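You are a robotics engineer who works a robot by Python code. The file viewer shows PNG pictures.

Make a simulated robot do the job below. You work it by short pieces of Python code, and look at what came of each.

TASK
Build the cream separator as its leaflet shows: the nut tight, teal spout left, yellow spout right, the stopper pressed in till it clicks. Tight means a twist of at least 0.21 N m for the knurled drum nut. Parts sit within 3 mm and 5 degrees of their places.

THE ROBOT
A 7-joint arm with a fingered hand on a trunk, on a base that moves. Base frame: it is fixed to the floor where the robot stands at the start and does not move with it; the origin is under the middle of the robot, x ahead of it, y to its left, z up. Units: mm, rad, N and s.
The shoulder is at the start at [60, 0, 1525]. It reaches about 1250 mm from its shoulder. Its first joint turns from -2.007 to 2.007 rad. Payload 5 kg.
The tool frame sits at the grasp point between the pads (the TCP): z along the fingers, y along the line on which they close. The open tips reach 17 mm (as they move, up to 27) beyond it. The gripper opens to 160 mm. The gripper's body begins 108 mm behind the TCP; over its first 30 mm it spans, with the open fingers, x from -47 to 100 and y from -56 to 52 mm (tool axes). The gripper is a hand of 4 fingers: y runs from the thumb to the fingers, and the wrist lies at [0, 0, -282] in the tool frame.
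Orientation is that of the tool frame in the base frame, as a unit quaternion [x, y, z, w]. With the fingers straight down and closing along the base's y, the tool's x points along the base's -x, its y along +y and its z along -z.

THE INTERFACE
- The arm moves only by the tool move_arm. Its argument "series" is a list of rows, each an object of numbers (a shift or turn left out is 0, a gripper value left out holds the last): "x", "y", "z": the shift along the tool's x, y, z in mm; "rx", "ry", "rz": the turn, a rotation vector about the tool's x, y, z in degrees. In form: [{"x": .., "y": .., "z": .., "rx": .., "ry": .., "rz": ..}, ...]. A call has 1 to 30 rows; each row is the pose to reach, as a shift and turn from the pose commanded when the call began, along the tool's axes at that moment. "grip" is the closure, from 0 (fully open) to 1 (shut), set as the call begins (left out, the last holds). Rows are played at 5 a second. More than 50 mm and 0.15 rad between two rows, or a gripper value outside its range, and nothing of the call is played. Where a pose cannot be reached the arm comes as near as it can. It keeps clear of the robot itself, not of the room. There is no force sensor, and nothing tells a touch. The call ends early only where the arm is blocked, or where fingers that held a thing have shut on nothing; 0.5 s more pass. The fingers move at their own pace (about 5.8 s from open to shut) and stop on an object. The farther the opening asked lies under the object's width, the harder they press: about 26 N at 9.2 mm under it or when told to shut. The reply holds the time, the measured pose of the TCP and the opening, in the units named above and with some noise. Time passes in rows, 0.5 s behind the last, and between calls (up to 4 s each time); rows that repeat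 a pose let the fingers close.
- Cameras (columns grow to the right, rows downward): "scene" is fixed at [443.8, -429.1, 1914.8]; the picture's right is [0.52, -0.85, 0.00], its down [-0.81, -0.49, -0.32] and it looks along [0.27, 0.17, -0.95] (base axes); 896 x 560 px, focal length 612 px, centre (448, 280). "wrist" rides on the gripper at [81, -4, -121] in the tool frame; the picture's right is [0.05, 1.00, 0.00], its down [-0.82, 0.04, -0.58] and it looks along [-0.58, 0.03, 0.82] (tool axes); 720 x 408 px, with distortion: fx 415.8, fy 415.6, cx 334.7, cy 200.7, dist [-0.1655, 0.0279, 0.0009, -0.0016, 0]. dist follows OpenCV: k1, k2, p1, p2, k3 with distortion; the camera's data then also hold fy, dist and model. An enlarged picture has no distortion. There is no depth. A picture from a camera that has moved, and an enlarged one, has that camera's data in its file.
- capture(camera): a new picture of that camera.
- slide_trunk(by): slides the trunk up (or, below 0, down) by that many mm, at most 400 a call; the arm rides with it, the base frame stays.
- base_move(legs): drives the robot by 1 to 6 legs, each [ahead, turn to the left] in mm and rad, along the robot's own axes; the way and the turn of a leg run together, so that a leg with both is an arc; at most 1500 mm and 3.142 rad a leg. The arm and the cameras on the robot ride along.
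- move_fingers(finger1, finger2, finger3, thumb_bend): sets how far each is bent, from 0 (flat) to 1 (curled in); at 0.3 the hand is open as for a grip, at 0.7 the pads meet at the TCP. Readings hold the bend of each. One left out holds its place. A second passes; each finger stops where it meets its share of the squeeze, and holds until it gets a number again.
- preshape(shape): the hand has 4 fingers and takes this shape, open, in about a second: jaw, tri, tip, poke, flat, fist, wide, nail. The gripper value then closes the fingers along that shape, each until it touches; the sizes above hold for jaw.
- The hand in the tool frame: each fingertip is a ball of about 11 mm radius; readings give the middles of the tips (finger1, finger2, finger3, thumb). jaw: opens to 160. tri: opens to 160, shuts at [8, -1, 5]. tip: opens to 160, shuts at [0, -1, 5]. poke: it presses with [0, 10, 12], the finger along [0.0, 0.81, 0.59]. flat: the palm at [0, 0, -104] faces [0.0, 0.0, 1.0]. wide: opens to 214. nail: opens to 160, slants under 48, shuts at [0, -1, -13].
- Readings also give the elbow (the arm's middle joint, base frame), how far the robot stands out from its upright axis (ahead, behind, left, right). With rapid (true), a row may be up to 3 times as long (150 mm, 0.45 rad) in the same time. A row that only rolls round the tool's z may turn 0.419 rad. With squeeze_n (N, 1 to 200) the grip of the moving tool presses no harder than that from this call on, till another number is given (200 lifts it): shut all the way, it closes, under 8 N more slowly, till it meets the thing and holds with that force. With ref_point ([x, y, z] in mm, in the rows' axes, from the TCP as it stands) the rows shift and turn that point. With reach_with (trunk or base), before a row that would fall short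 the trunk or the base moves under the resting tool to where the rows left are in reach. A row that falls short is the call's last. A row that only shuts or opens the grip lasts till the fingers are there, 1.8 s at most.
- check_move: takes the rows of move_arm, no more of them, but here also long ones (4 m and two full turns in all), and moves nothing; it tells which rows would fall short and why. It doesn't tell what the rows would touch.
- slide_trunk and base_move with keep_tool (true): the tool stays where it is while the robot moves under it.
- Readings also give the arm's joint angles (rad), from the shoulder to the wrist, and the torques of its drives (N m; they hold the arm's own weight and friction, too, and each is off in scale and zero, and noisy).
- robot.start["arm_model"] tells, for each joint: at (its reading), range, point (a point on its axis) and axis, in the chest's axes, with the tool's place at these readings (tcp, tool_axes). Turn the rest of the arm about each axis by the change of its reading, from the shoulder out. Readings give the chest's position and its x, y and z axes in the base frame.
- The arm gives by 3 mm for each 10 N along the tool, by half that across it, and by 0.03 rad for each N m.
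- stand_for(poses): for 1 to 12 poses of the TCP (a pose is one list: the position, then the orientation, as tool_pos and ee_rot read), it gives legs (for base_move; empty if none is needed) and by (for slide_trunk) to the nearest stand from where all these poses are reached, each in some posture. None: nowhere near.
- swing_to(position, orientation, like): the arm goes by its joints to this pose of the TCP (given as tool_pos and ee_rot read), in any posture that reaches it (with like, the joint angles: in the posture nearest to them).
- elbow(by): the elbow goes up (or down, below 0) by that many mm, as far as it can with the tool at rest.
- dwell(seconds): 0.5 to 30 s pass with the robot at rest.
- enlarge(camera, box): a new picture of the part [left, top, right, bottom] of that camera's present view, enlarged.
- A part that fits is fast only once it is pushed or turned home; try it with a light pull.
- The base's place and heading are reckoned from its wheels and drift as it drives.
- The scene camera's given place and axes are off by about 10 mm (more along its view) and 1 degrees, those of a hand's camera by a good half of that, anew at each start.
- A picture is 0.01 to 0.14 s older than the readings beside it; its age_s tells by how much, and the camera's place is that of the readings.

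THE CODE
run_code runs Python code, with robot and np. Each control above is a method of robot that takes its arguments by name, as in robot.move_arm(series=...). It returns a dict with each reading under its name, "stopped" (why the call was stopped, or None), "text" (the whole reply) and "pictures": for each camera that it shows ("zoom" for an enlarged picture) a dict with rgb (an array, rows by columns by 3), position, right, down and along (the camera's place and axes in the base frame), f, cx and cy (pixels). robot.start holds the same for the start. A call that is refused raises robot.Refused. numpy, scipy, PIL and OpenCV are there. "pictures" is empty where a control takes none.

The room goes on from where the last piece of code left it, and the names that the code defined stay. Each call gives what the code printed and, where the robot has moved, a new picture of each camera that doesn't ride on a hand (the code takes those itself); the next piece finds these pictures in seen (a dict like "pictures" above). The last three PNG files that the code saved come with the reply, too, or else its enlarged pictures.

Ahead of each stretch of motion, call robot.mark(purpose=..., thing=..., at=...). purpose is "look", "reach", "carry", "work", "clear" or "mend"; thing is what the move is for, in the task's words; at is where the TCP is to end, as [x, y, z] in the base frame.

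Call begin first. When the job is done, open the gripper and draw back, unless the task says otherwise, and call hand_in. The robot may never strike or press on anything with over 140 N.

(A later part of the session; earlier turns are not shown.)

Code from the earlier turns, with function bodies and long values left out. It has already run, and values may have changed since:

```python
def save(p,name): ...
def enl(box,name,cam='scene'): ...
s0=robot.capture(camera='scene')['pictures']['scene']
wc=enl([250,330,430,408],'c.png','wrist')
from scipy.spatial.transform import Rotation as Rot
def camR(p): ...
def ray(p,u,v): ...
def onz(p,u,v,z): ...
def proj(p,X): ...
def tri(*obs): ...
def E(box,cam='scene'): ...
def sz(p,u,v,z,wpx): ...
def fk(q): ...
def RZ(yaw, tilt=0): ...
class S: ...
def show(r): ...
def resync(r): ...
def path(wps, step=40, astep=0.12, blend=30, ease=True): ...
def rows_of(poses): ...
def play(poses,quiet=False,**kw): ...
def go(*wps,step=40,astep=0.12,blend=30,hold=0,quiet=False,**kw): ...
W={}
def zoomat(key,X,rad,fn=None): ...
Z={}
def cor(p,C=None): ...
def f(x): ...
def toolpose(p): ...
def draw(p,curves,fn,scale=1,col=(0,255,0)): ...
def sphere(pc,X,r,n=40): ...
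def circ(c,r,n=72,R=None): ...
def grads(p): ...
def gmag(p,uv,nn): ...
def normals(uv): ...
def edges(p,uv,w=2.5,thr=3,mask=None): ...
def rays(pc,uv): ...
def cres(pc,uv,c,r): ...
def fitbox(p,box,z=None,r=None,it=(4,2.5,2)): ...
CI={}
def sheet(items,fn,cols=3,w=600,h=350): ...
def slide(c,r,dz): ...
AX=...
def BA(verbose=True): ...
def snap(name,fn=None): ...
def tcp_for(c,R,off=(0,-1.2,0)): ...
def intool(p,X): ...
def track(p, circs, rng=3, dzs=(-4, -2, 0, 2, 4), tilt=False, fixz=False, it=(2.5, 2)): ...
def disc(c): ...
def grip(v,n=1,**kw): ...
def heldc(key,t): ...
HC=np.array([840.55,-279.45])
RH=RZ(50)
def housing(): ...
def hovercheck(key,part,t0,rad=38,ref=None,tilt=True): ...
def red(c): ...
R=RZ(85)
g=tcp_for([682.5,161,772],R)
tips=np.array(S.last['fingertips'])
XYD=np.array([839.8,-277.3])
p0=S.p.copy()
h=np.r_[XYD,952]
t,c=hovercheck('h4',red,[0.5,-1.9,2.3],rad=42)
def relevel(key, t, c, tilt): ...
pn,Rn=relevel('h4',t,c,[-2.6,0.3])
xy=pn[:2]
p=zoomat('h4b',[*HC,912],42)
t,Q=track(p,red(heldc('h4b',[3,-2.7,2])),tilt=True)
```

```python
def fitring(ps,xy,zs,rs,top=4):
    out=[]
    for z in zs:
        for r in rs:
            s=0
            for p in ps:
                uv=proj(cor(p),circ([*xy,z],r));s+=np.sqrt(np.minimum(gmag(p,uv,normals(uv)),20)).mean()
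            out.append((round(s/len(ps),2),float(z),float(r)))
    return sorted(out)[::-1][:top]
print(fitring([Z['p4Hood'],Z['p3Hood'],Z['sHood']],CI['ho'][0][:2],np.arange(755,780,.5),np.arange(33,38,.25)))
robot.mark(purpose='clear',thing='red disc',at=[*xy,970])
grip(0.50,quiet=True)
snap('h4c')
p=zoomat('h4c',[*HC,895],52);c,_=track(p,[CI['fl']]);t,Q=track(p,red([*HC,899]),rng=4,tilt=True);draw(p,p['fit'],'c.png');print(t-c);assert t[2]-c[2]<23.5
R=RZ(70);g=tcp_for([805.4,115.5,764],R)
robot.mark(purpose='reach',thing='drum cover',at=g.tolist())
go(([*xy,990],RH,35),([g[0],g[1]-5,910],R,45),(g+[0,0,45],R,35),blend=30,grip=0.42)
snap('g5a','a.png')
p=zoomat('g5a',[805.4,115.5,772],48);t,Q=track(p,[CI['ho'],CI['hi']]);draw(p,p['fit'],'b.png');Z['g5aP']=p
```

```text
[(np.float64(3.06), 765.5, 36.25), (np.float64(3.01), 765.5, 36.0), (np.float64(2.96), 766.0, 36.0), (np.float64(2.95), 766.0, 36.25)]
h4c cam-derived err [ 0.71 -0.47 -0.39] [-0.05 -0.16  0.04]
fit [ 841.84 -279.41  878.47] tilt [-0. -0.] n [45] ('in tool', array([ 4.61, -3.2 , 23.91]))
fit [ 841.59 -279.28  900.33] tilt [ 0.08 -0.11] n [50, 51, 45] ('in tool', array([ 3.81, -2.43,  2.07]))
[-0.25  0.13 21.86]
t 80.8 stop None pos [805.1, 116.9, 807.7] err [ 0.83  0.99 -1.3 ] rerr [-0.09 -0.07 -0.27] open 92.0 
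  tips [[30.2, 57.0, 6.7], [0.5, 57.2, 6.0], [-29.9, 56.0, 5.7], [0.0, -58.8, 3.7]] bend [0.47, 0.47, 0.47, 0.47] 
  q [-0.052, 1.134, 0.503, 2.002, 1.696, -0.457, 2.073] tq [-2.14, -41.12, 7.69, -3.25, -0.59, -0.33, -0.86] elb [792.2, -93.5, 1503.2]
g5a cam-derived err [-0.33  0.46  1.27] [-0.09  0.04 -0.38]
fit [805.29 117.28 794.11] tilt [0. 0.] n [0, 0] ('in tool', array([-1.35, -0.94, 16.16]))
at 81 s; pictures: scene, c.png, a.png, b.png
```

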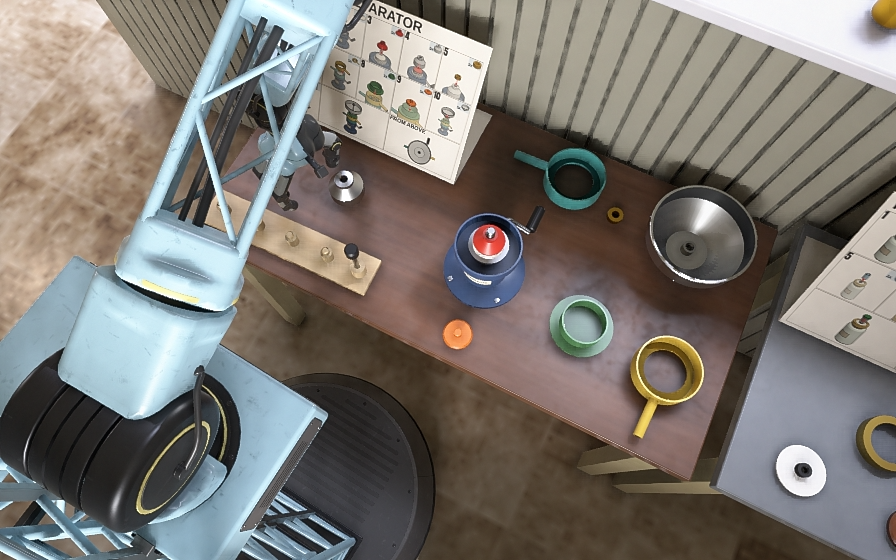

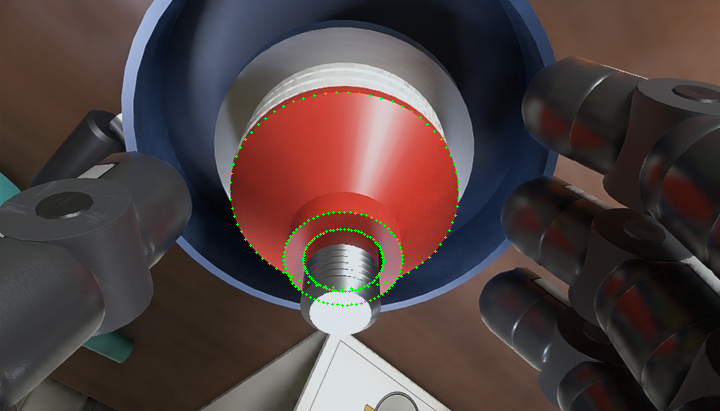

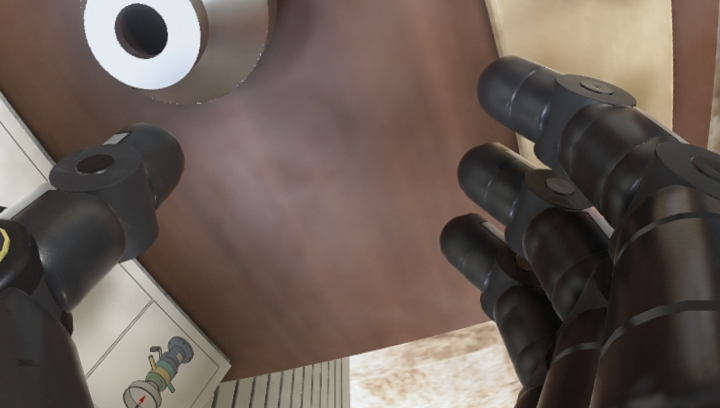

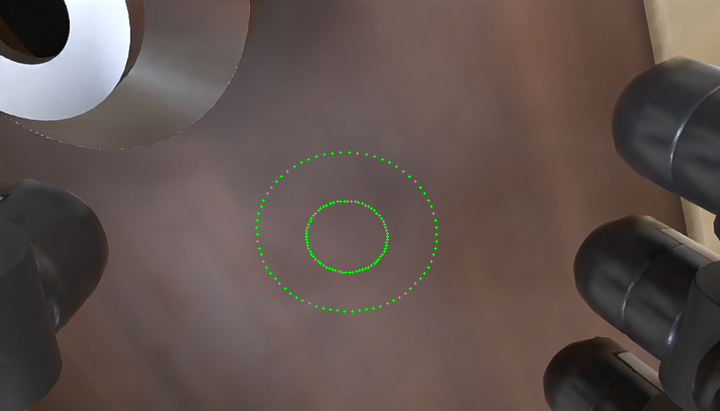

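```python
def hood(c): c=np.array(c,float);return [(c,19.12),(c,8.65),(c+[0,0,-28.4],36.1)]
X=onz(cor(s0),343.5,180,794.1);print(X,onz(cor(W['g5a']),141,30,794.1))
p=zoomat('scene',X,60);t,Q=track(p,hood(X),fixz=True,dzs=(0,));draw(p,p['fit'],'a.png');HOOD=t
p=zoomat('g5a',X,40);t,Q=track(p,hood(t));draw(p,p['fit'],'b.png')
def scenecheck(al):
    for a in al:
        cs=[CI[n] for n in AX[a]];p=zoomat('scene',cs[0][0],max(50,cs[0][1]*1.25));t,_=track(p,cs,fixz=True,dzs=(0,));print('   ',a,t-cs[0][0])
scenecheck(['N','T','Y','G','F','B','St'])
```

```text
[843.98  56.   794.1 ] [845.98  56.64 794.1 ]
fit [846.31  57.   794.1 ] tilt [ 0. -0.] n [66, 72, 58] 
fit [845.05  56.91 796.58] tilt [ 0. -0.] n [72, 72, 30] ('in tool', array([ 41.4 , -59.24,  13.75]))
fit [1082.44 -454.28  754.7 ] tilt [-0. -0.] n [71, 72] 
    N [-0.02 -0.19  0.  ]
fit [1105.28 -343.97  786.29] tilt [-0.  0.] n [70, 66] 
    T [-0.03 -0.13 -0.  ]
fit [ 833.84 -676.4   786.72] tilt [-0. -0.] n [72, 65] 
    Y [ 0.02 -0.22  0.  ]
fit [ 834.67 -501.05  784.1 ] tilt [ 0. -0.] n [72, 72, 57] 
    G [-0.   -0.21  0.  ]
fit [ 696.4  -302.48  752.86] tilt [ 0. -0.] n [70, 67] 
    F [ 0.   -0.04  0.  ]
fit [1086.88 -612.82  838.32] tilt [ 0. -0.] n [68, 72, 39, 72] 
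    B [-0.01  0.03 -0.  ]
fit [705.3  -68.06 871.64] tilt [-0.  0.] n [70] 
    St [ 0.46 -0.31 -0.  ]
at 81 s; pictures: a.png, b.png
```

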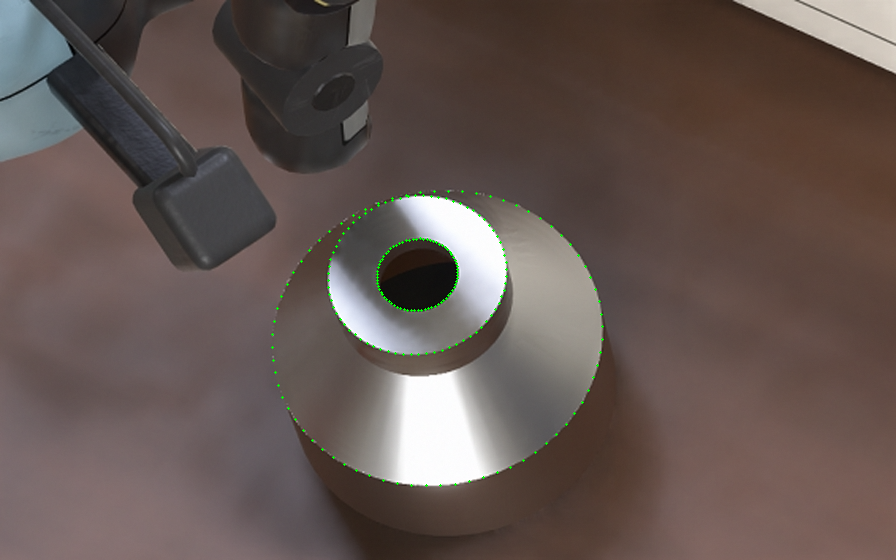

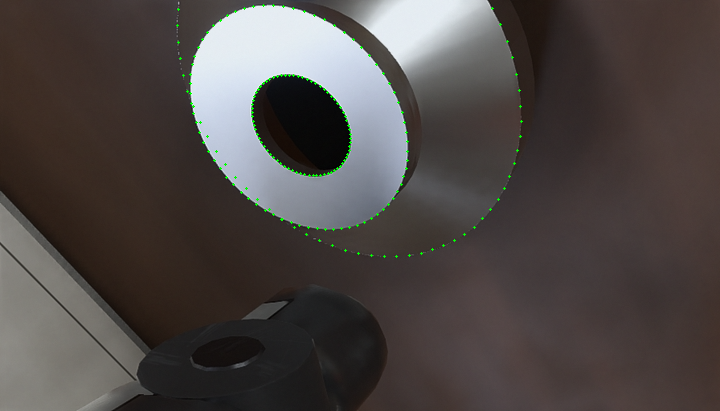

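```python
R=RZ(60);g=tcp_for([845.8,56.8,763],R)
robot.mark(purpose='reach',thing='drum cover',at=g.tolist())
go((S.p+[8,-12,22],RZ(68),25),(g+[0,0,68],R,30),(g+[0,0,38],R,25),blend=20)
snap('g5b','a.png')
p=zoomat('g5b',[846,57,775],48);t,Q=track(p,hood([846,57,795]));draw(p,p['fit'],'b.png');Z['g5bP']=p
```

```text
t 82.4 stop None pos [845.1, 58.1, 801.9] err [0.34 0.7  0.9 ] rerr [-0.06  0.1   0.  ] open 92.0 
  tips [[30.2, 57.0, 6.7], [0.5, 57.2, 6.0], [-29.9, 56.0, 5.7], [0.0, -58.8, 3.7]] bend [0.47, 0.47, 0.47, 0.47] 
  q [0.045, 1.143, 0.473, 1.962, 1.752, -0.436, 2.063] tq [-2.12, -42.59, 6.9, -2.62, -0.61, -0.35, -0.85] elb [799.0, -139.5, 1501.5]
g5b cam-derived err [-0.29  0.56 -0.2 ] [0.01 0.17 0.02]
fit [846.58  53.37 795.62] tilt [0. 0.] n [72, 72, 54] ('in tool', array([ 2.91, -4.14,  5.18]))
at 82 s; pictures: scene, a.png, b.png
```

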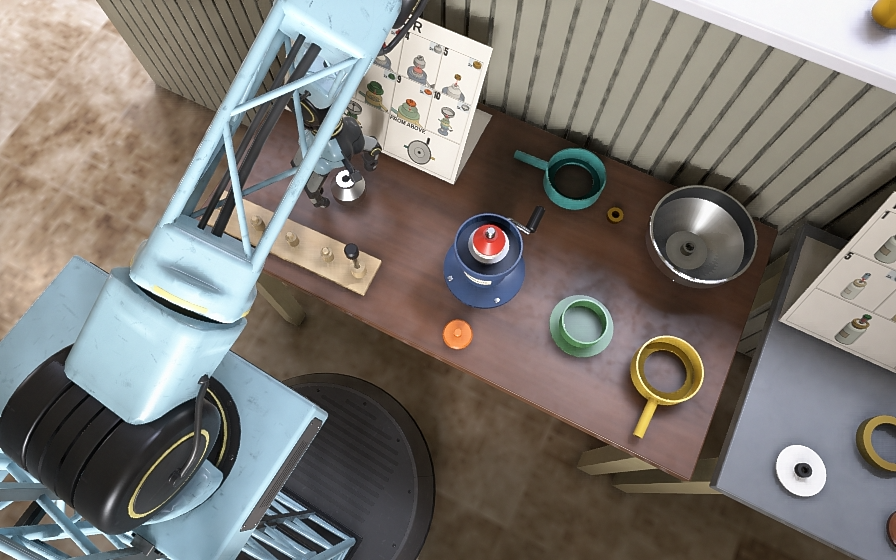

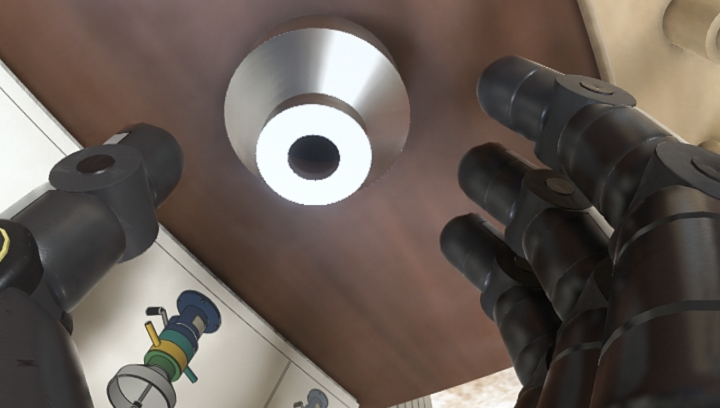

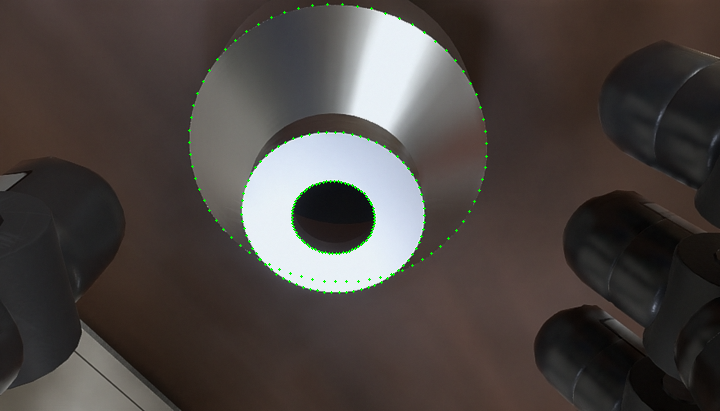

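```python
p=zoomat('scene',[846,55,790],60);t2,Q=track(p,hood([846.5,54,794.1]),fixz=True,dzs=(0,));draw(p,p['fit'],'a.png')
Sp,SR=S.p.copy(),S.R
S.p,S.R=W['g5a']['cmd']
for pp,RR in path([(S.p+[8,-12,22],RZ(68),25),(g+[0,0,68],R,30),(g+[0,0,38],R,25)],blend=20):
    th=pp+RR.apply([0,-58.8,3.7]);print(pp,np.linalg.norm(th[:2]-[846,57]),th[2])
S.p,S.R=Sp,SR
```

```text
fit [848.51  53.74 794.1 ] tilt [ 0. -0.] n [50, 66, 49] 
[807.42 111.19 817.66] 37.132255038785694 813.9628801198713
[815.77  98.94 829.25] 30.68481416169942 825.5489849270209
[829.79  78.84 831.  ] 36.73738908152184 827.3
[841.81  61.63 827.36] 52.899508022801875 823.6636931324606
[844.76  57.4  811.36] 57.527443665582766 807.6583998377442
[844.76  57.4  801.  ] 57.527443665582766 797.3
at 82 s; pictures: a.png
```

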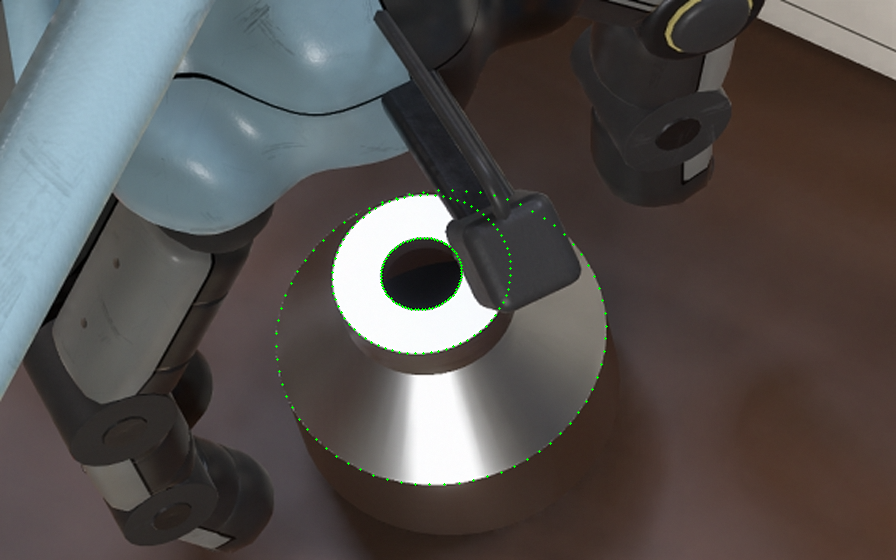

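```python
go((S.p+S.R.apply([2.9,-2.7,15]),None,14),(S.p+S.R.apply([2.9,-2.7,37.5]),None,14),blend=8)
snap('g5c','a.png')
p=zoomat('g5c',[846.6,53.4,778],48);t,Q=track(p,hood([846.6,53.4,795.5]));draw(p,p['fit'],'b.png')
```

```text
t 83.6 stop None pos [846.3, 54.9, 761.8] err [ 0.65  1.36 -1.7 ] rerr [-0.06  0.1   0.  ] open 92.0 
  tips [[30.2, 57.0, 6.7], [0.5, 57.2, 6.0], [-29.9, 56.0, 5.7], [0.0, -58.8, 3.7]] bend [0.47, 0.47, 0.47, 0.47] 
  q [0.019, 1.206, 0.429, 1.92, 1.689, -0.403, 2.114] tq [-1.96, -43.32, 6.49, -2.8, -0.58, -0.34, -0.83] elb [806.4, -131.0, 1465.1]
g5c cam-derived err [0.74 0.09 0.66] [-0.1   0.03 -0.01]
fit [848.    52.68 796.68] tilt [-0. -0.] n [72, 72, 50] ('in tool', array([  0.07,  -1.89, -32.52]))
at 84 s; pictures: scene, a.png, b.png
```

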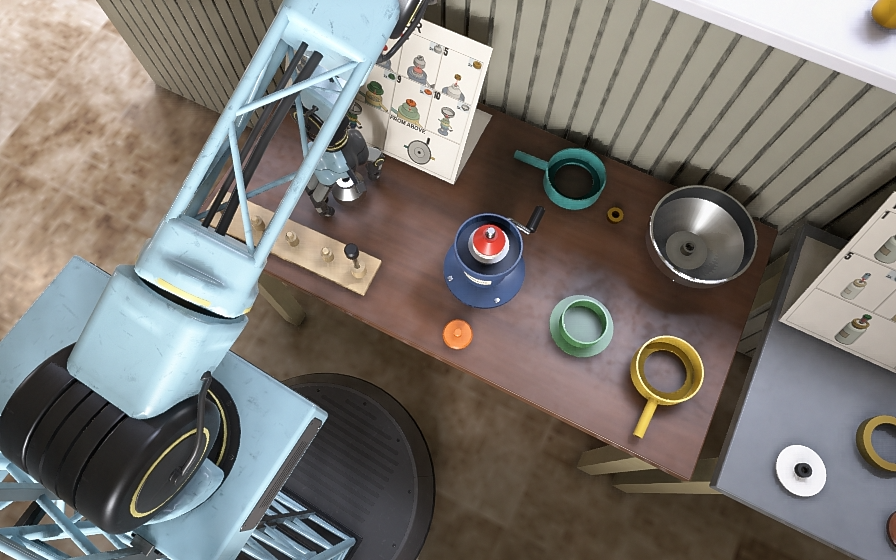

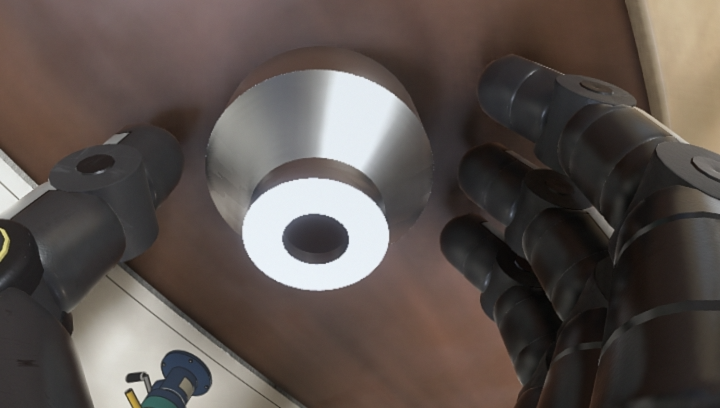

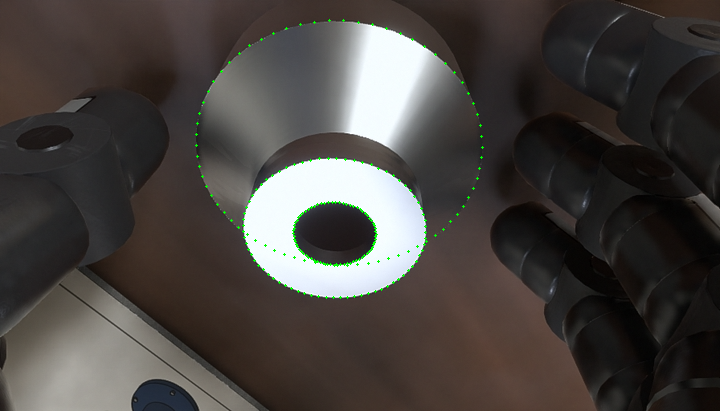

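```python
grip(1,squeeze_n=12)
tips=np.array(S.last['fingertips']);assert 86<tips[1,1]-tips[3,1]<98
XYD=np.array([839.2,-277.8])
robot.mark(purpose='carry',thing='drum cover',at=[*XYD,900])
p0=S.p.copy();h=np.r_[XYD,965]
go((p0+[0,0,15],None,15),(p0+[-5,-10,130],None,35),([840,-120,992],RZ(55),45),(h+[0,0,27],RH,45),(h,RH,20),blend=50)
t,c=hovercheck('h5',hood,[0.2,-1.9,-32.5],rad=48)
```

```text
t 86.3 stop None pos [846.2, 54.7, 761.9] err [ 0.55  1.16 -1.6 ] rerr [-0.06  0.1   0.  ] open 57.9 
  tips [[30.1, 29.8, 6.2], [0.3, 42.5, 6.2], [-30.2, 30.9, 6.2], [0.1, -46.2, 4.2]] bend [0.61, 0.54, 0.6, 0.53] 
  q [0.019, 1.204, 0.428, 1.92, 1.688, -0.401, 2.115] tq [-1.26, -43.05, 7.14, -2.36, -0.58, -0.33, -0.88] elb [806.4, -131.0, 1465.1]
t 89.7 stop None pos [839.9, -277.2, 963.5] err [ 0.7  0.6 -1.5] rerr [0.16 0.2  0.05] open 57.1 
  tips [[30.1, 29.8, 6.2], [0.3, 42.5, 6.2], [-30.2, 31.5, 7.0], [0.1, -46.2, 4.2]] bend [0.61, 0.54, 0.6, 0.53] 
  q [0.801, 0.84, 0.641, 2.143, 2.07, -0.529, 1.374] tq [-1.77, -37.65, 6.97, -5.62, -0.61, -0.41, -0.82] elb [621.7, -408.6, 1634.9]
h5 cam-derived err [ 0.46  0.65 -1.85] [ 0.25  0.16 -0.04]
fit [ 842.34 -277.92  995.51] tilt [-0.74  0.04] n [70, 72, 46] ('in tool', array([ -1.18,  -2.38, -32.37]))
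fit [ 840.91 -278.39  877.58] tilt [-0. -0.] n [34, 22, 25] ('in tool', array([ 0.27, -2.18, 85.56]))
need [  -1.43   -0.47 -117.93]
at 90 s; pictures: scene, a.png, b.png, c.png
```

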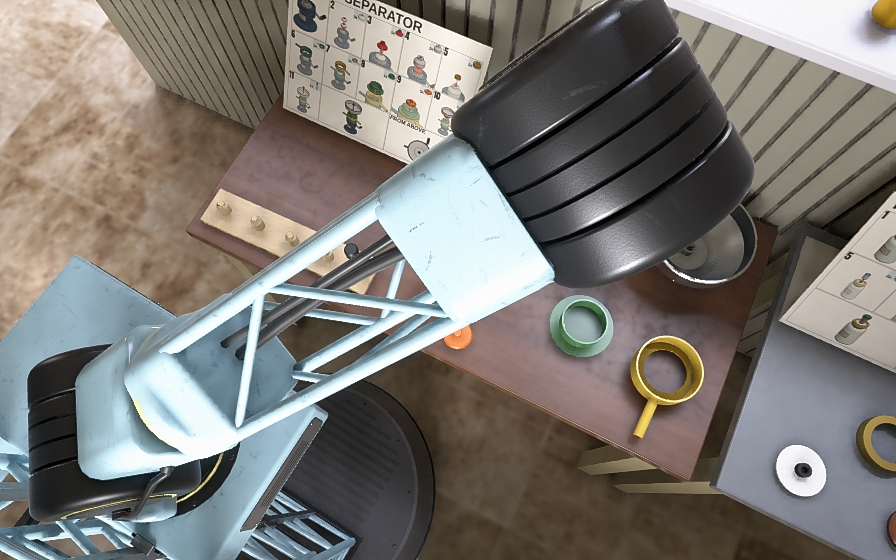

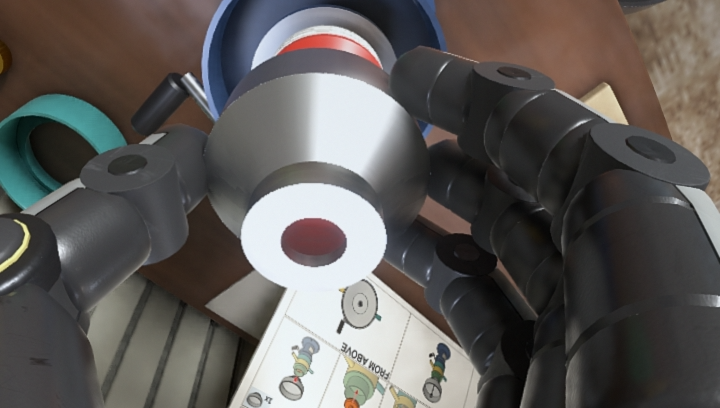

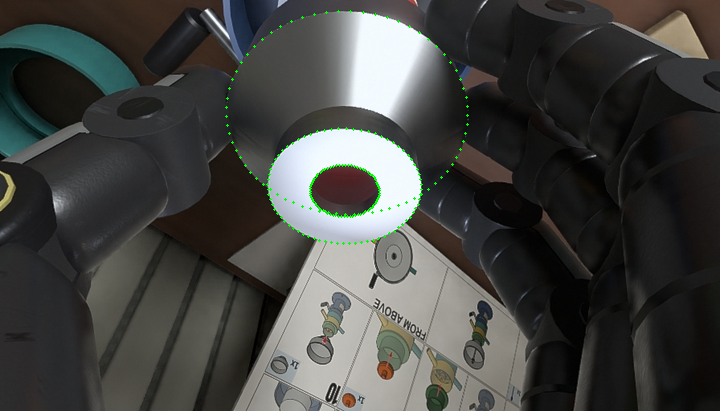

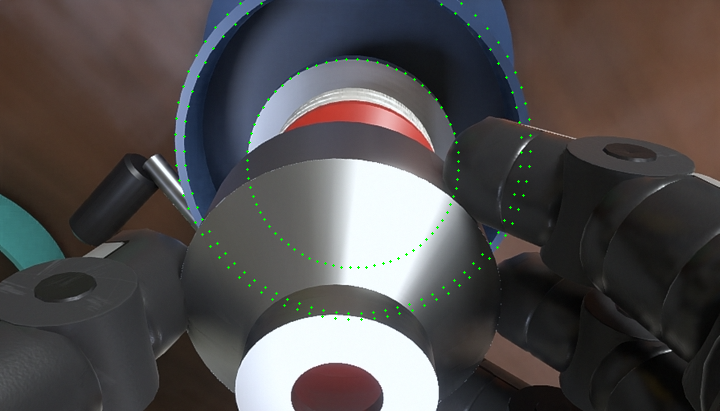

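```python
xy=S.p[:2]+[-1.2,-0.3]
go(([*xy,928],None,15),([*xy,901.3],None,5),blend=0)
snap('h5b','a.png')
p=zoomat('h5b',[*HC,912],48);t,Q=track(p,hood(heldc('h5b',[-1,-2.3,-32.4])),tilt=True);f1=p['fit'];c,_=track(p,[CI['sp']]);draw(p,f1+p['fit'],'b.png')
p=zoomat('h5b',heldc('h5b',[36,-2,20]),15,'c.png')
```

```text
t 92.0 stop None pos [839.2, -277.7, 901.2] err [ 1.2  0.4 -0.1] rerr [0.06 0.15 0.05] open 56.2 
  tips [[30.4, 29.5, 7.4], [0.3, 42.5, 6.2], [-30.2, 31.5, 7.0], [0.1, -46.2, 4.2]] bend [0.61, 0.54, 0.6, 0.53] 
  q [0.717, 0.934, 0.527, 2.114, 1.93, -0.447, 1.496] tq [-1.96, -38.5, 6.71, -4.62, -0.62, -0.39, -0.82] elb [661.8, -402.5, 1593.5]
h5b cam-derived err [ 1.15  0.47 -1.32] [ 0.23  0.09 -0.07]
fit [ 841.26 -278.68  932.2 ] tilt [-0.22 -0.68] n [72, 40, 41] ('in tool', array([ -0.62,  -2.17, -32.23]))
fit [ 841.88 -278.86  938.88] tilt [0. 0.] n [69] ('in tool', array([ -0.9 ,  -2.73, -38.91]))
at 92 s; pictures: scene, a.png, b.png, c.png
```

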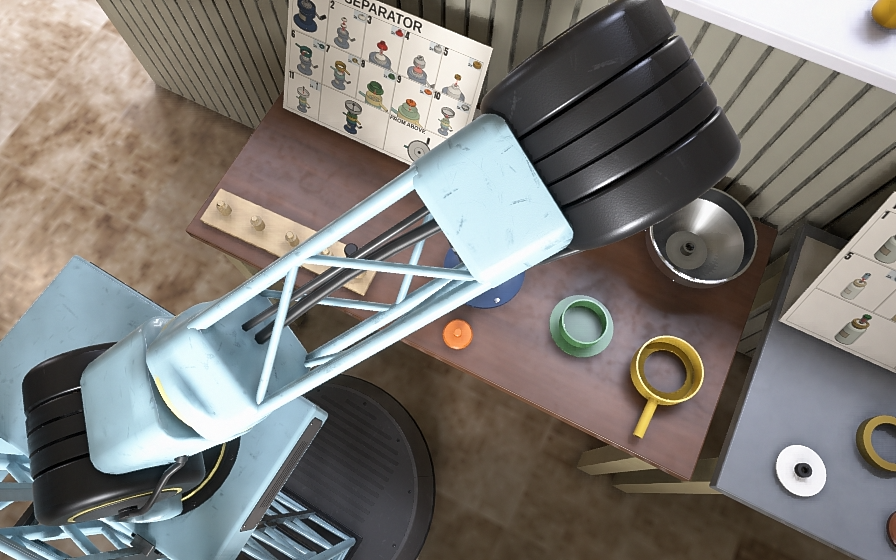

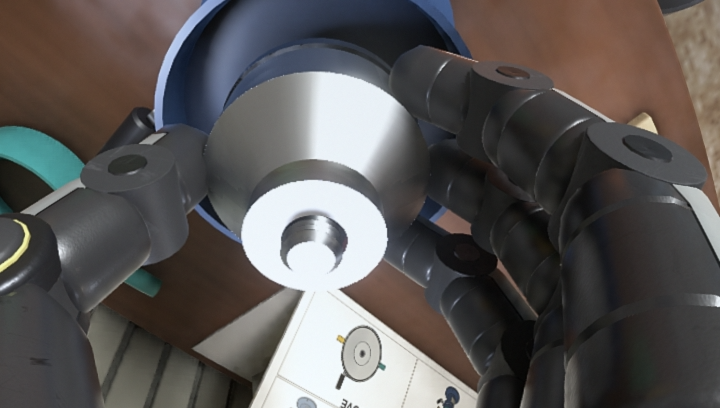

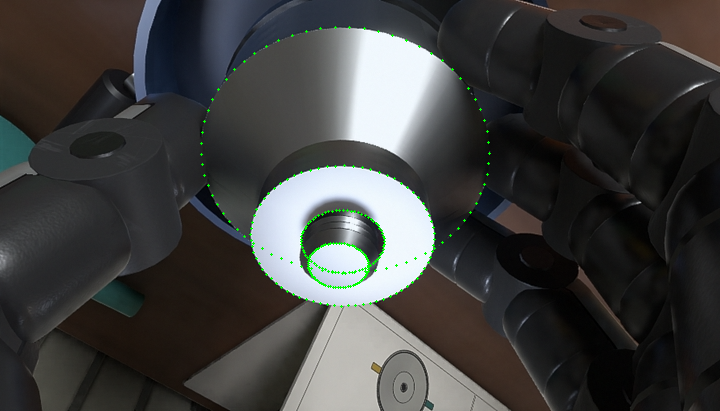

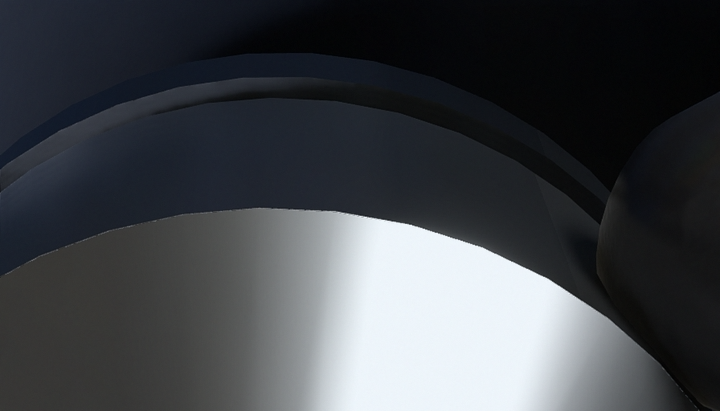

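```python
def oncyl(pc,u,v,xy,r,far=False):
    o,d=ray(pc,u,v);a=d[:2]@d[:2];m=o[:2]-np.array(xy)[:2];b=2*m@d[:2];cc=m@m-r*r;s=(-b+(1 if far else -1)*np.sqrt(b*b-4*a*cc))/(2*a);return o+s*d
pc=cor(p);cx=t+Q.apply([0,0,-28.4])
print(cx,oncyl(pc,270,208,cx,36.1),oncyl(pc,280,98,cx,36.1),oncyl(pc,280,77,cx,37.15),oncyl(pc,280,53,cx,37.15))
q=Z['g5bP'];print(oncyl(cor(W['g5c']),322,46,[848,52.68],36.1),oncyl(cor(W['g5c']),322,69,[848,52.68],36.1))
print(oncyl(cor(Z['p4Hood']),420,72,CI['ho'][0],36.1),oncyl(cor(Z['p4Hood']),350,49,CI['ho'][0],36.1))
print('nut bottom',oncyl(cor(wc),619,218,CI['no'][0],16),oncyl(cor(Z['p1H']),66,185,CI['no'][0],16),'teal bottom',oncyl(cor(Z['p2T']),275,46,CI['to'][0],62.1))
```

```text
[ 841.6  -278.79  903.8 ] [ 819.48 -307.32  904.13] [ 819.69 -307.48  879.48] [ 819.08 -308.33  877.84] [ 819.27 -308.48  870.94]
[830.79  20.95 743.93] [830.14  21.31 768.21]
[790.44  83.24 744.55] [812.03  80.46 742.03]
nut bottom [1066.55 -455.72  741.87] [1066.58 -452.21  742.03] teal bottom [1043.45 -349.27  748.3 ]
at 92 s; pictures: none, as the robot has not moved
```

```python
go(([*xy,899.6],None,5),quiet=True)
robot.mark(purpose='clear',thing='drum cover',at=[*xy,985])
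grip(0.44,quiet=True)
snap('h5c')
p=zoomat('h5c',[*HC,912],48);t,Q=track(p,hood([*HC,931]),tilt=True);c,_=track(p,[CI['sp']]);print(c-t)
p=zoomat('h5c',heldc('h5c',[36,-2,20]),15,'c.png')
robot.mark(purpose='reach',thing='drum nut',at=[1082.5,-454,760])
go(([*xy,985],None,30),([900,-360,985],RZ(62),40),blend=25)
r=robot.preshape(shape='tip');show(r)
snap('n0','a.png')
```

```text
h5c cam-derived err [-0.37 -1.5   0.41] [ 0.1  -0.   -0.06]
fit [ 840.29 -280.89  931.97] tilt [-0.02 -0.14] n [71, 39, 52] ('in tool', array([ -0.76,  -2.84, -31.96]))
fit [ 841.14 -280.    940.55] tilt [-0.  0.] n [68] ('in tool', array([ -2.  ,  -2.9 , -40.54]))
[0.85 0.89 8.58]
t 96.1 stop None pos [902.1, -360.7, 984.7] err [ 2.1 -0.7 -0.3] rerr [-0.1  -0.06  0.16] open 90.6 
  tips [[29.7, 55.0, 6.2], [-0.3, 56.4, 7.7], [-30.2, 54.4, 6.4], [-0.1, -57.6, 3.6]] bend [0.48, 0.47, 0.48, 0.47] 
  q [0.948, 0.927, 0.757, 1.934, 2.142, -0.712, 0.927] tq [-1.6, -39.76, 9.46, -7.26, -0.57, -0.49, -0.89] elb [596.5, -460.9, 1599.5]
t 97.0 stop None pos [901.9, -360.6, 984.8] err [ 1.9 -0.6 -0.2] rerr [-0.1  -0.06  0.1 ] open 158.4 
  tips [[29.8, 117.6, -10.3], [0.5, 90.6, 7.2], [-29.7, 122.7, -12.1], [0.3, -88.1, 4.7]] bend [0.08, 0.3, 0.03, 0.31] 
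  q [0.946, 0.925, 0.756, 1.936, 2.14, -0.71, 0.93] tq [-1.72, -39.36, 9.49, -7.69, -0.5, -0.52, -0.81] elb [598.1, -461.0, 1601.5]
n0 cam-derived err [1.32 0.81 0.03] [-0.11 -0.13 -0.04]
at 97 s; pictures: scene, c.png, a.png
```

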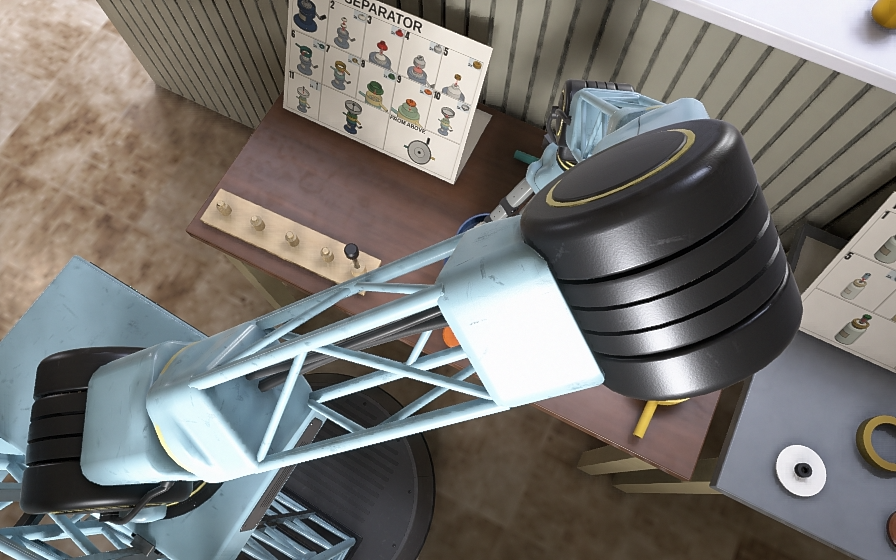

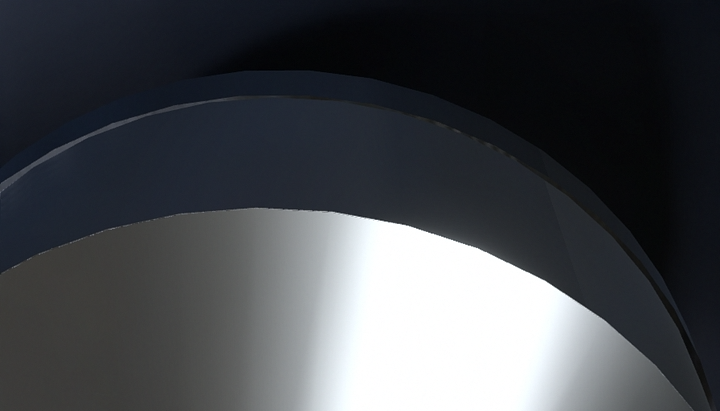

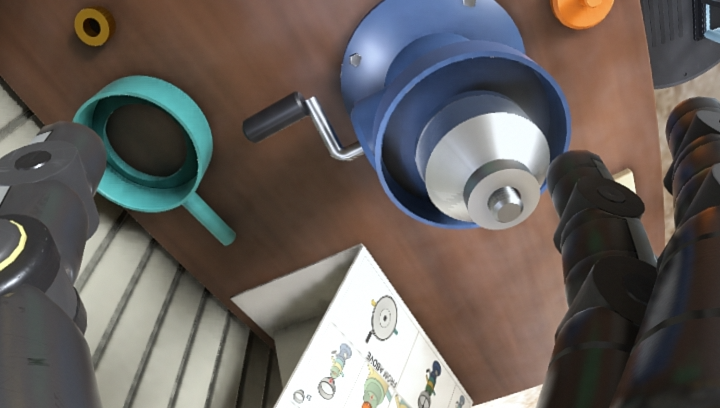

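```python
Z['n0C']=zoomat('n0',[960,-310,800],60,'c.png');Z['n0T']=zoomat('n0',[1100,-300,765],110);Z['n0H']=zoomat('n0',[*HC,890],80);Z['n0N']=zoomat('n0',CI['no'][0],35)
t,_=track(Z['n0N'],[CI['no'],CI['ni']]);assert np.linalg.norm((t-CI['no'][0])[:2])<6
TX=Rot.from_euler('x',-2,degrees=True)
R=RZ(90)*TX;g=tcp_for([1081.5,-454.2,759],RZ(90))
go(([985,-430,960],RZ(78),40),(g+[-5,0,110],R,40),(g+[0,0,32],R,30),blend=40,grip=0.70)
snap('g6a','a.png')
def nut(c): c=np.array(c,float);return [(c,16.03),(c,8.25)]
p=zoomat('g6a',CI['no'][0],30);t,Q=track(p,nut(CI['no'][0]));draw(p,p['fit'],'b.png');Z['g6aP']=p
```

```text
fit [1083.52 -451.66  755.22] tilt [-0. -0.] n [72, 72] ('in tool', array([  -4.2 , -203.61,  230.41]))
t 99.5 stop None pos [1080.5, -454.9, 789.5] err [ 0.2 -0.7 -1.5] rerr [ 0.16 -0.22 -0.  ] open 49.6 
  tips [[29.7, 125.5, -15.3], [0.5, 32.6, 5.8], [-30.2, 123.4, -13.6], [0.3, -39.1, 3.7]] bend [0.01, 0.59, 0.03, 0.57] 
  q [0.773, 1.497, 0.778, 1.105, 2.08, -0.96, 0.131] tq [-1.17, -51.94, 10.63, -7.53, -0.62, -0.54, -0.85] elb [704.9, -466.2, 1333.5]
g6a cam-derived err [ 0.54 -0.37 -1.35] [ 0.24 -0.09 -0.19]
fit [1083.78 -451.77  755.49] tilt [-0. -0.] n [72, 72] ('in tool', array([-2.67, -4.07, 34.06]))
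at 100 s; pictures: scene, c.png, a.png, b.png
```

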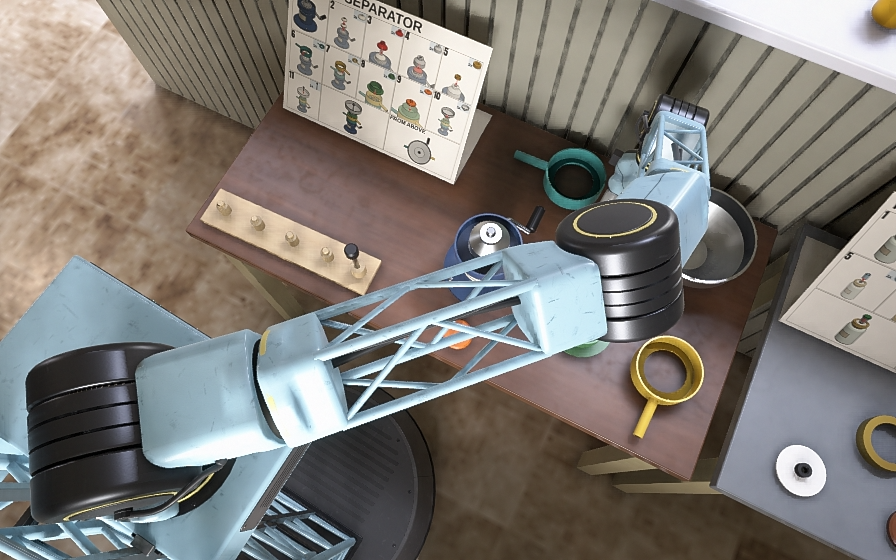

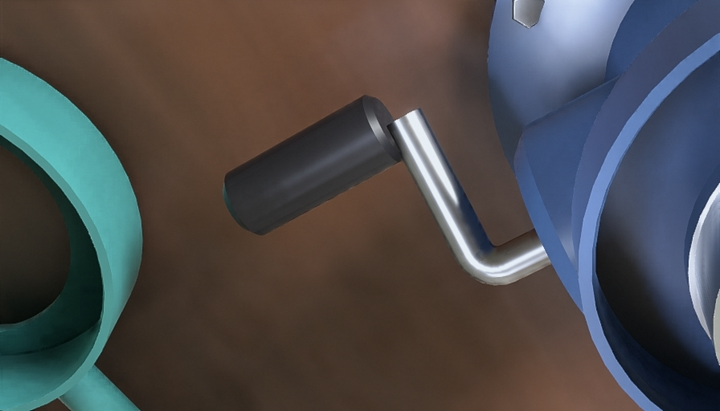

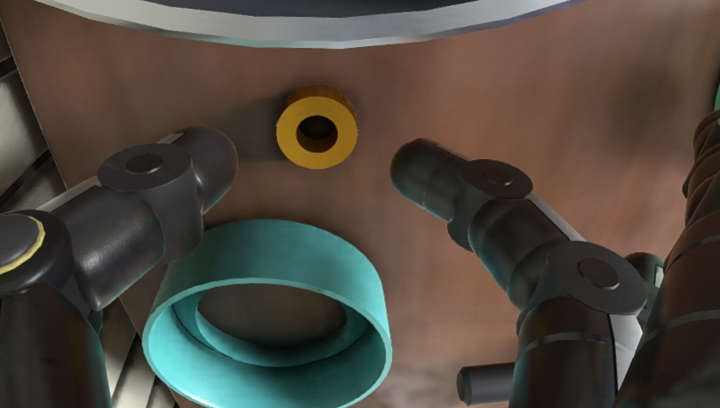

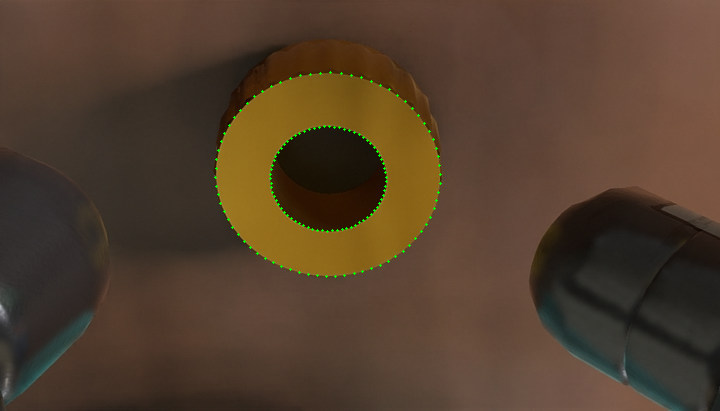

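```python
hn=t[2]-oncyl(cor(p),328,192,t,8.25,far=True)[2];print('nut height',hn,t[2]-oncyl(cor(p),330,39,t,16)[2])
tgt=np.array([0.3,-2.0,17.0-min(hn,14)])
go((S.p+S.R.apply(intool(p,t)-tgt)+[0,0,8],None,14),(S.p+S.R.apply(intool(p,t)-tgt),None,6),blend=0)
snap('g6b','a.png')
p=zoomat('g6b',t,30);t,Q=track(p,nut(t));draw(p,p['fit'],'b.png')
```

```text
nut height 12.266634158511351 12.818964514554182
t 100.7 stop None pos [1081.8, -451.3, 761.0] err [ 0.45 -0.07 -0.62] rerr [ 0.16 -0.22 -0.  ] open 48.2 
  tips [[29.7, 125.5, -15.3], [0.3, 35.4, 5.9], [-29.4, 124.9, -15.3], [0.4, -36.7, 4.3]] bend [0.01, 0.58, 0.02, 0.58] 
  q [0.757, 1.541, 0.77, 1.066, 2.07, -0.942, 0.127] tq [-1.83, -51.22, 10.32, -7.84, -0.67, -0.5, -0.84] elb [712.0, -462.9, 1309.2]
g6b cam-derived err [-0.34  0.48 -0.45] [ 0.1   0.01 -0.25]
fit [1083.52 -451.3   755.33] tilt [-0.  0.] n [72, 72] ('in tool', array([ 0.55, -2.72,  5.75]))
at 101 s; pictures: scene, a.png, b.png
```

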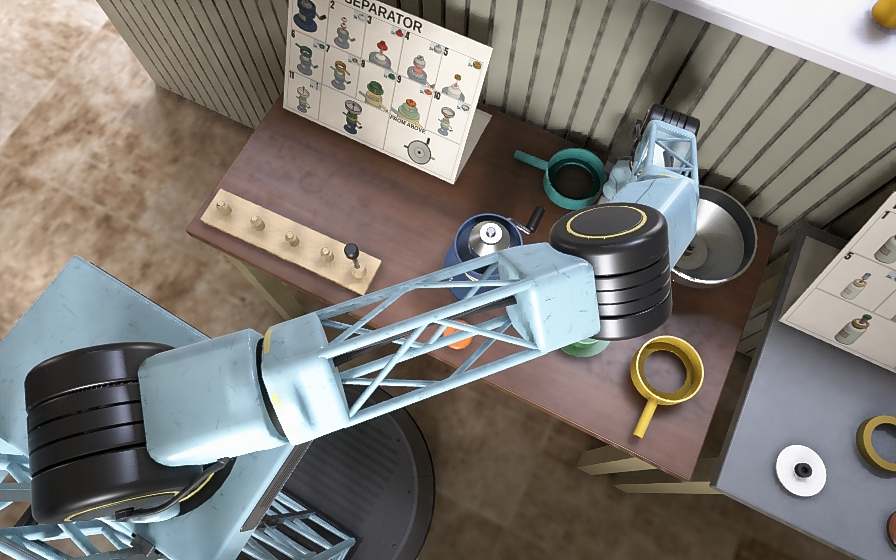

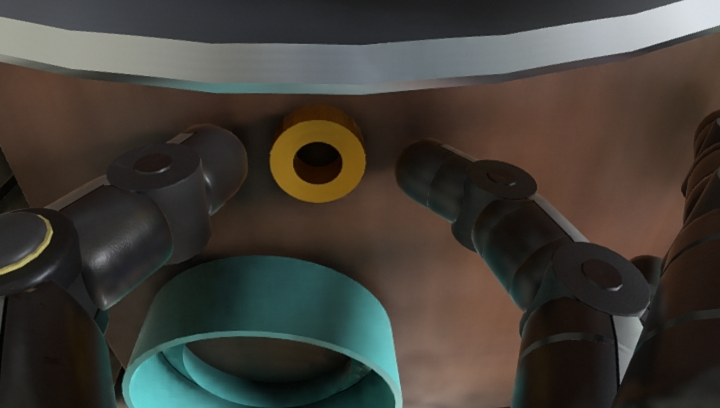

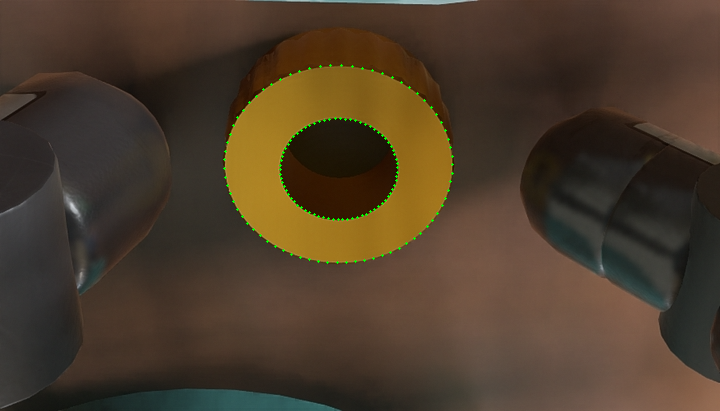

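```python
pn=S.p+S.R.apply([0.2,-0.8,1.5])
play([(pn,S.R)]*7,grip=1,squeeze_n=14)
snap('g6c','a.png')
p=zoomat('g6c',t,30);t,Q=track(p,nut(t),tilt=True);draw(p,p['fit'],'b.png')
```

```text
t 102.6 stop None pos [1082.9, -450.8, 760.1] err [0.81 0.63 0.01] rerr [ 0.16 -0.22 -0.  ] open 25.7 
  tips [[29.6, 106.8, -1.8], [0.1, 23.0, 5.5], [-29.3, 106.7, -2.1], [-0.5, -24.1, 3.7]] bend [0.17, 0.64, 0.17, 0.64] 
  q [0.756, 1.545, 0.77, 1.061, 2.07, -0.944, 0.126] tq [-1.73, -51.98, 10.54, -7.77, -0.59, -0.55, -0.87] elb [711.2, -460.3, 1309.7]
g6c cam-derived err [ 0.05 -0.04 -0.44] [ 0.1  -0.11 -0.17]
fit [1082.7  -452.08  755.96] tilt [-0.72 -0.12] n [51, 72] ('in tool', array([ 0.62, -0.68,  3.67]))
at 103 s; pictures: scene, a.png, b.png
```

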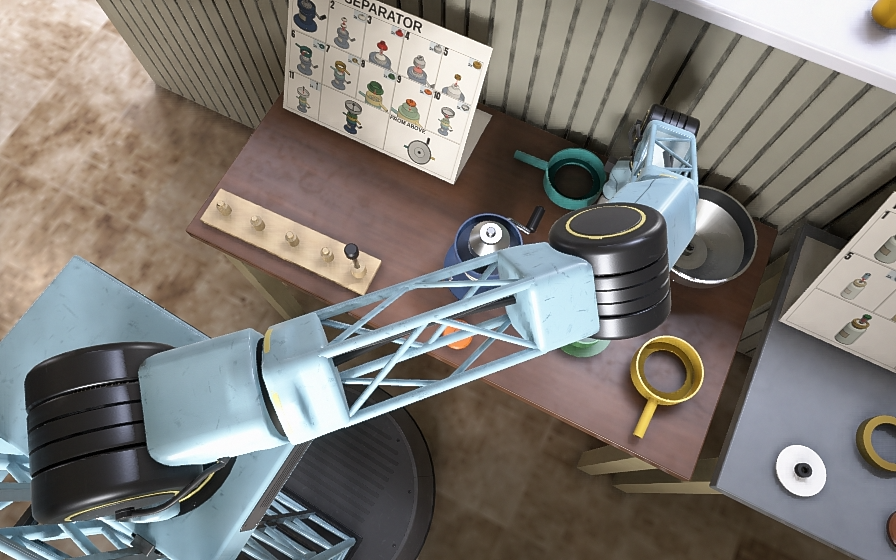

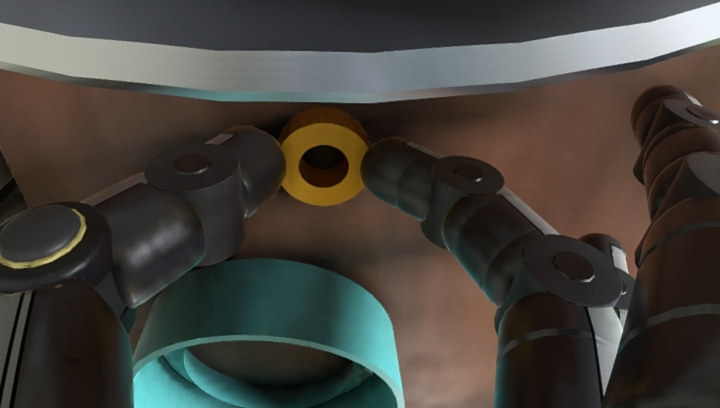

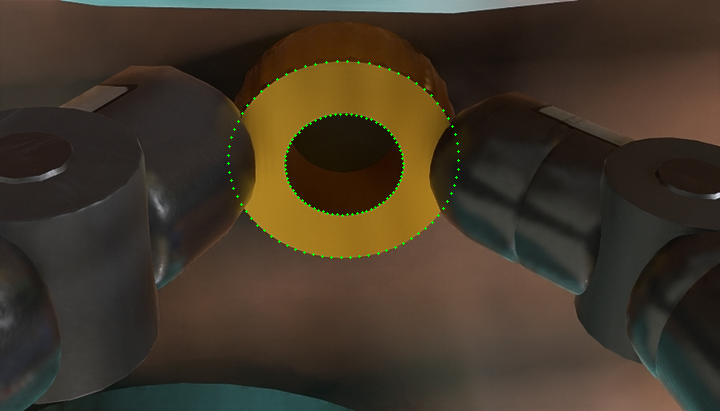

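```python
YN=275;RN=RZ(YN)*TX
h=tcp_for([HC[0]+0.2,HC[1]+0.4,957],RN,(0.6,-0.7,3.7))
robot.mark(purpose='carry',thing='drum nut',at=[h[0],h[1],952])
p0=S.p.copy()
ps=path([(p0+[0,0,12],None,10),(p0+[-3,0,115],None,35),([990,-400,978],RZ(150)*TX,45),(h+[0,0,17],RN,45),(h,RN,15)],astep=0.147,blend=40);print(len(ps))
play(ps[:4],quiet=True) if False else None
snap('tmp')
go((p0+[0,0,12],None,10),(p0+[-3,0,105],None,35),quiet=True)
snap('g6d');p=zoomat('g6d',heldc('g6d',[0.6,-0.7,3.7]),30);t,Q=track(p,nut(heldc('g6d',[0.6,-0.7,3.7])),tilt=True);assert Q.magnitude()<0.12
go(([990,-400,978],RZ(150)*TX,45),(h+[0,0,17],RN,45),(h,RN,15),astep=0.145,blend=40)
def hoodref(): return hood([*HC,931.2])[::2]
t,c=hovercheck('h6',nut,[0.6,-0.7,3.7],rad=30,ref=[CI['hro'],CI['hri']])
p=zoomat('h6',[*HC,915],45);c2,_=track(p,hoodref());draw(p,p['fit'],'c.png')
```

```text
29
tmp cam-derived err [ 0.05 -0.04 -0.44] [ 0.1  -0.11 -0.17]
g6d cam-derived err [ 0.27 -0.35 -0.97] [ 0.09 -0.27 -0.15]
fit [1079.92 -452.49  860.59] tilt [-0.9  -0.59] n [50, 70] ('in tool', array([ 0.71, -0.67,  3.51]))
t 109.5 stop None pos [842.3, -278.6, 960.2] err [ 0.93  1.   -0.52] rerr [ 0.15  0.14 -0.05] open 25.7 
  tips [[30.2, 99.0, 3.0], [0.1, 23.0, 5.5], [-29.2, 95.8, 4.7], [-0.5, -24.1, 3.7]] bend [0.23, 0.64, 0.26, 0.64] 
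  q [1.154, 1.196, 1.115, 2.157, 1.637, -0.972, -2.321] tq [-1.09, -36.61, 14.41, -2.26, -0.61, -0.31, -0.78] elb [552.7, -557.9, 1490.7]
h6 cam-derived err [ 0.74 -0.2   0.46] [ 0.03  0.01 -0.09]
fit [ 841.37 -278.59  958.61] tilt [ 2.03 -0.08] n [42, 68] ('in tool', array([ 1.27, -0.72,  2.55]))
fit [ 839.4  -277.16  877.4 ] tilt [ 0. -0.] n [37, 36] ('in tool', array([ 2.82, -5.39, 83.65]))
need [ -1.97   1.43 -81.21]
fit [ 838.77 -277.72  932.01] tilt [-0. -0.] n [35, 35] ('in tool', array([ 2.34, -4.16, 29.04]))
at 109 s; pictures: scene, a.png, b.png, c.png
```

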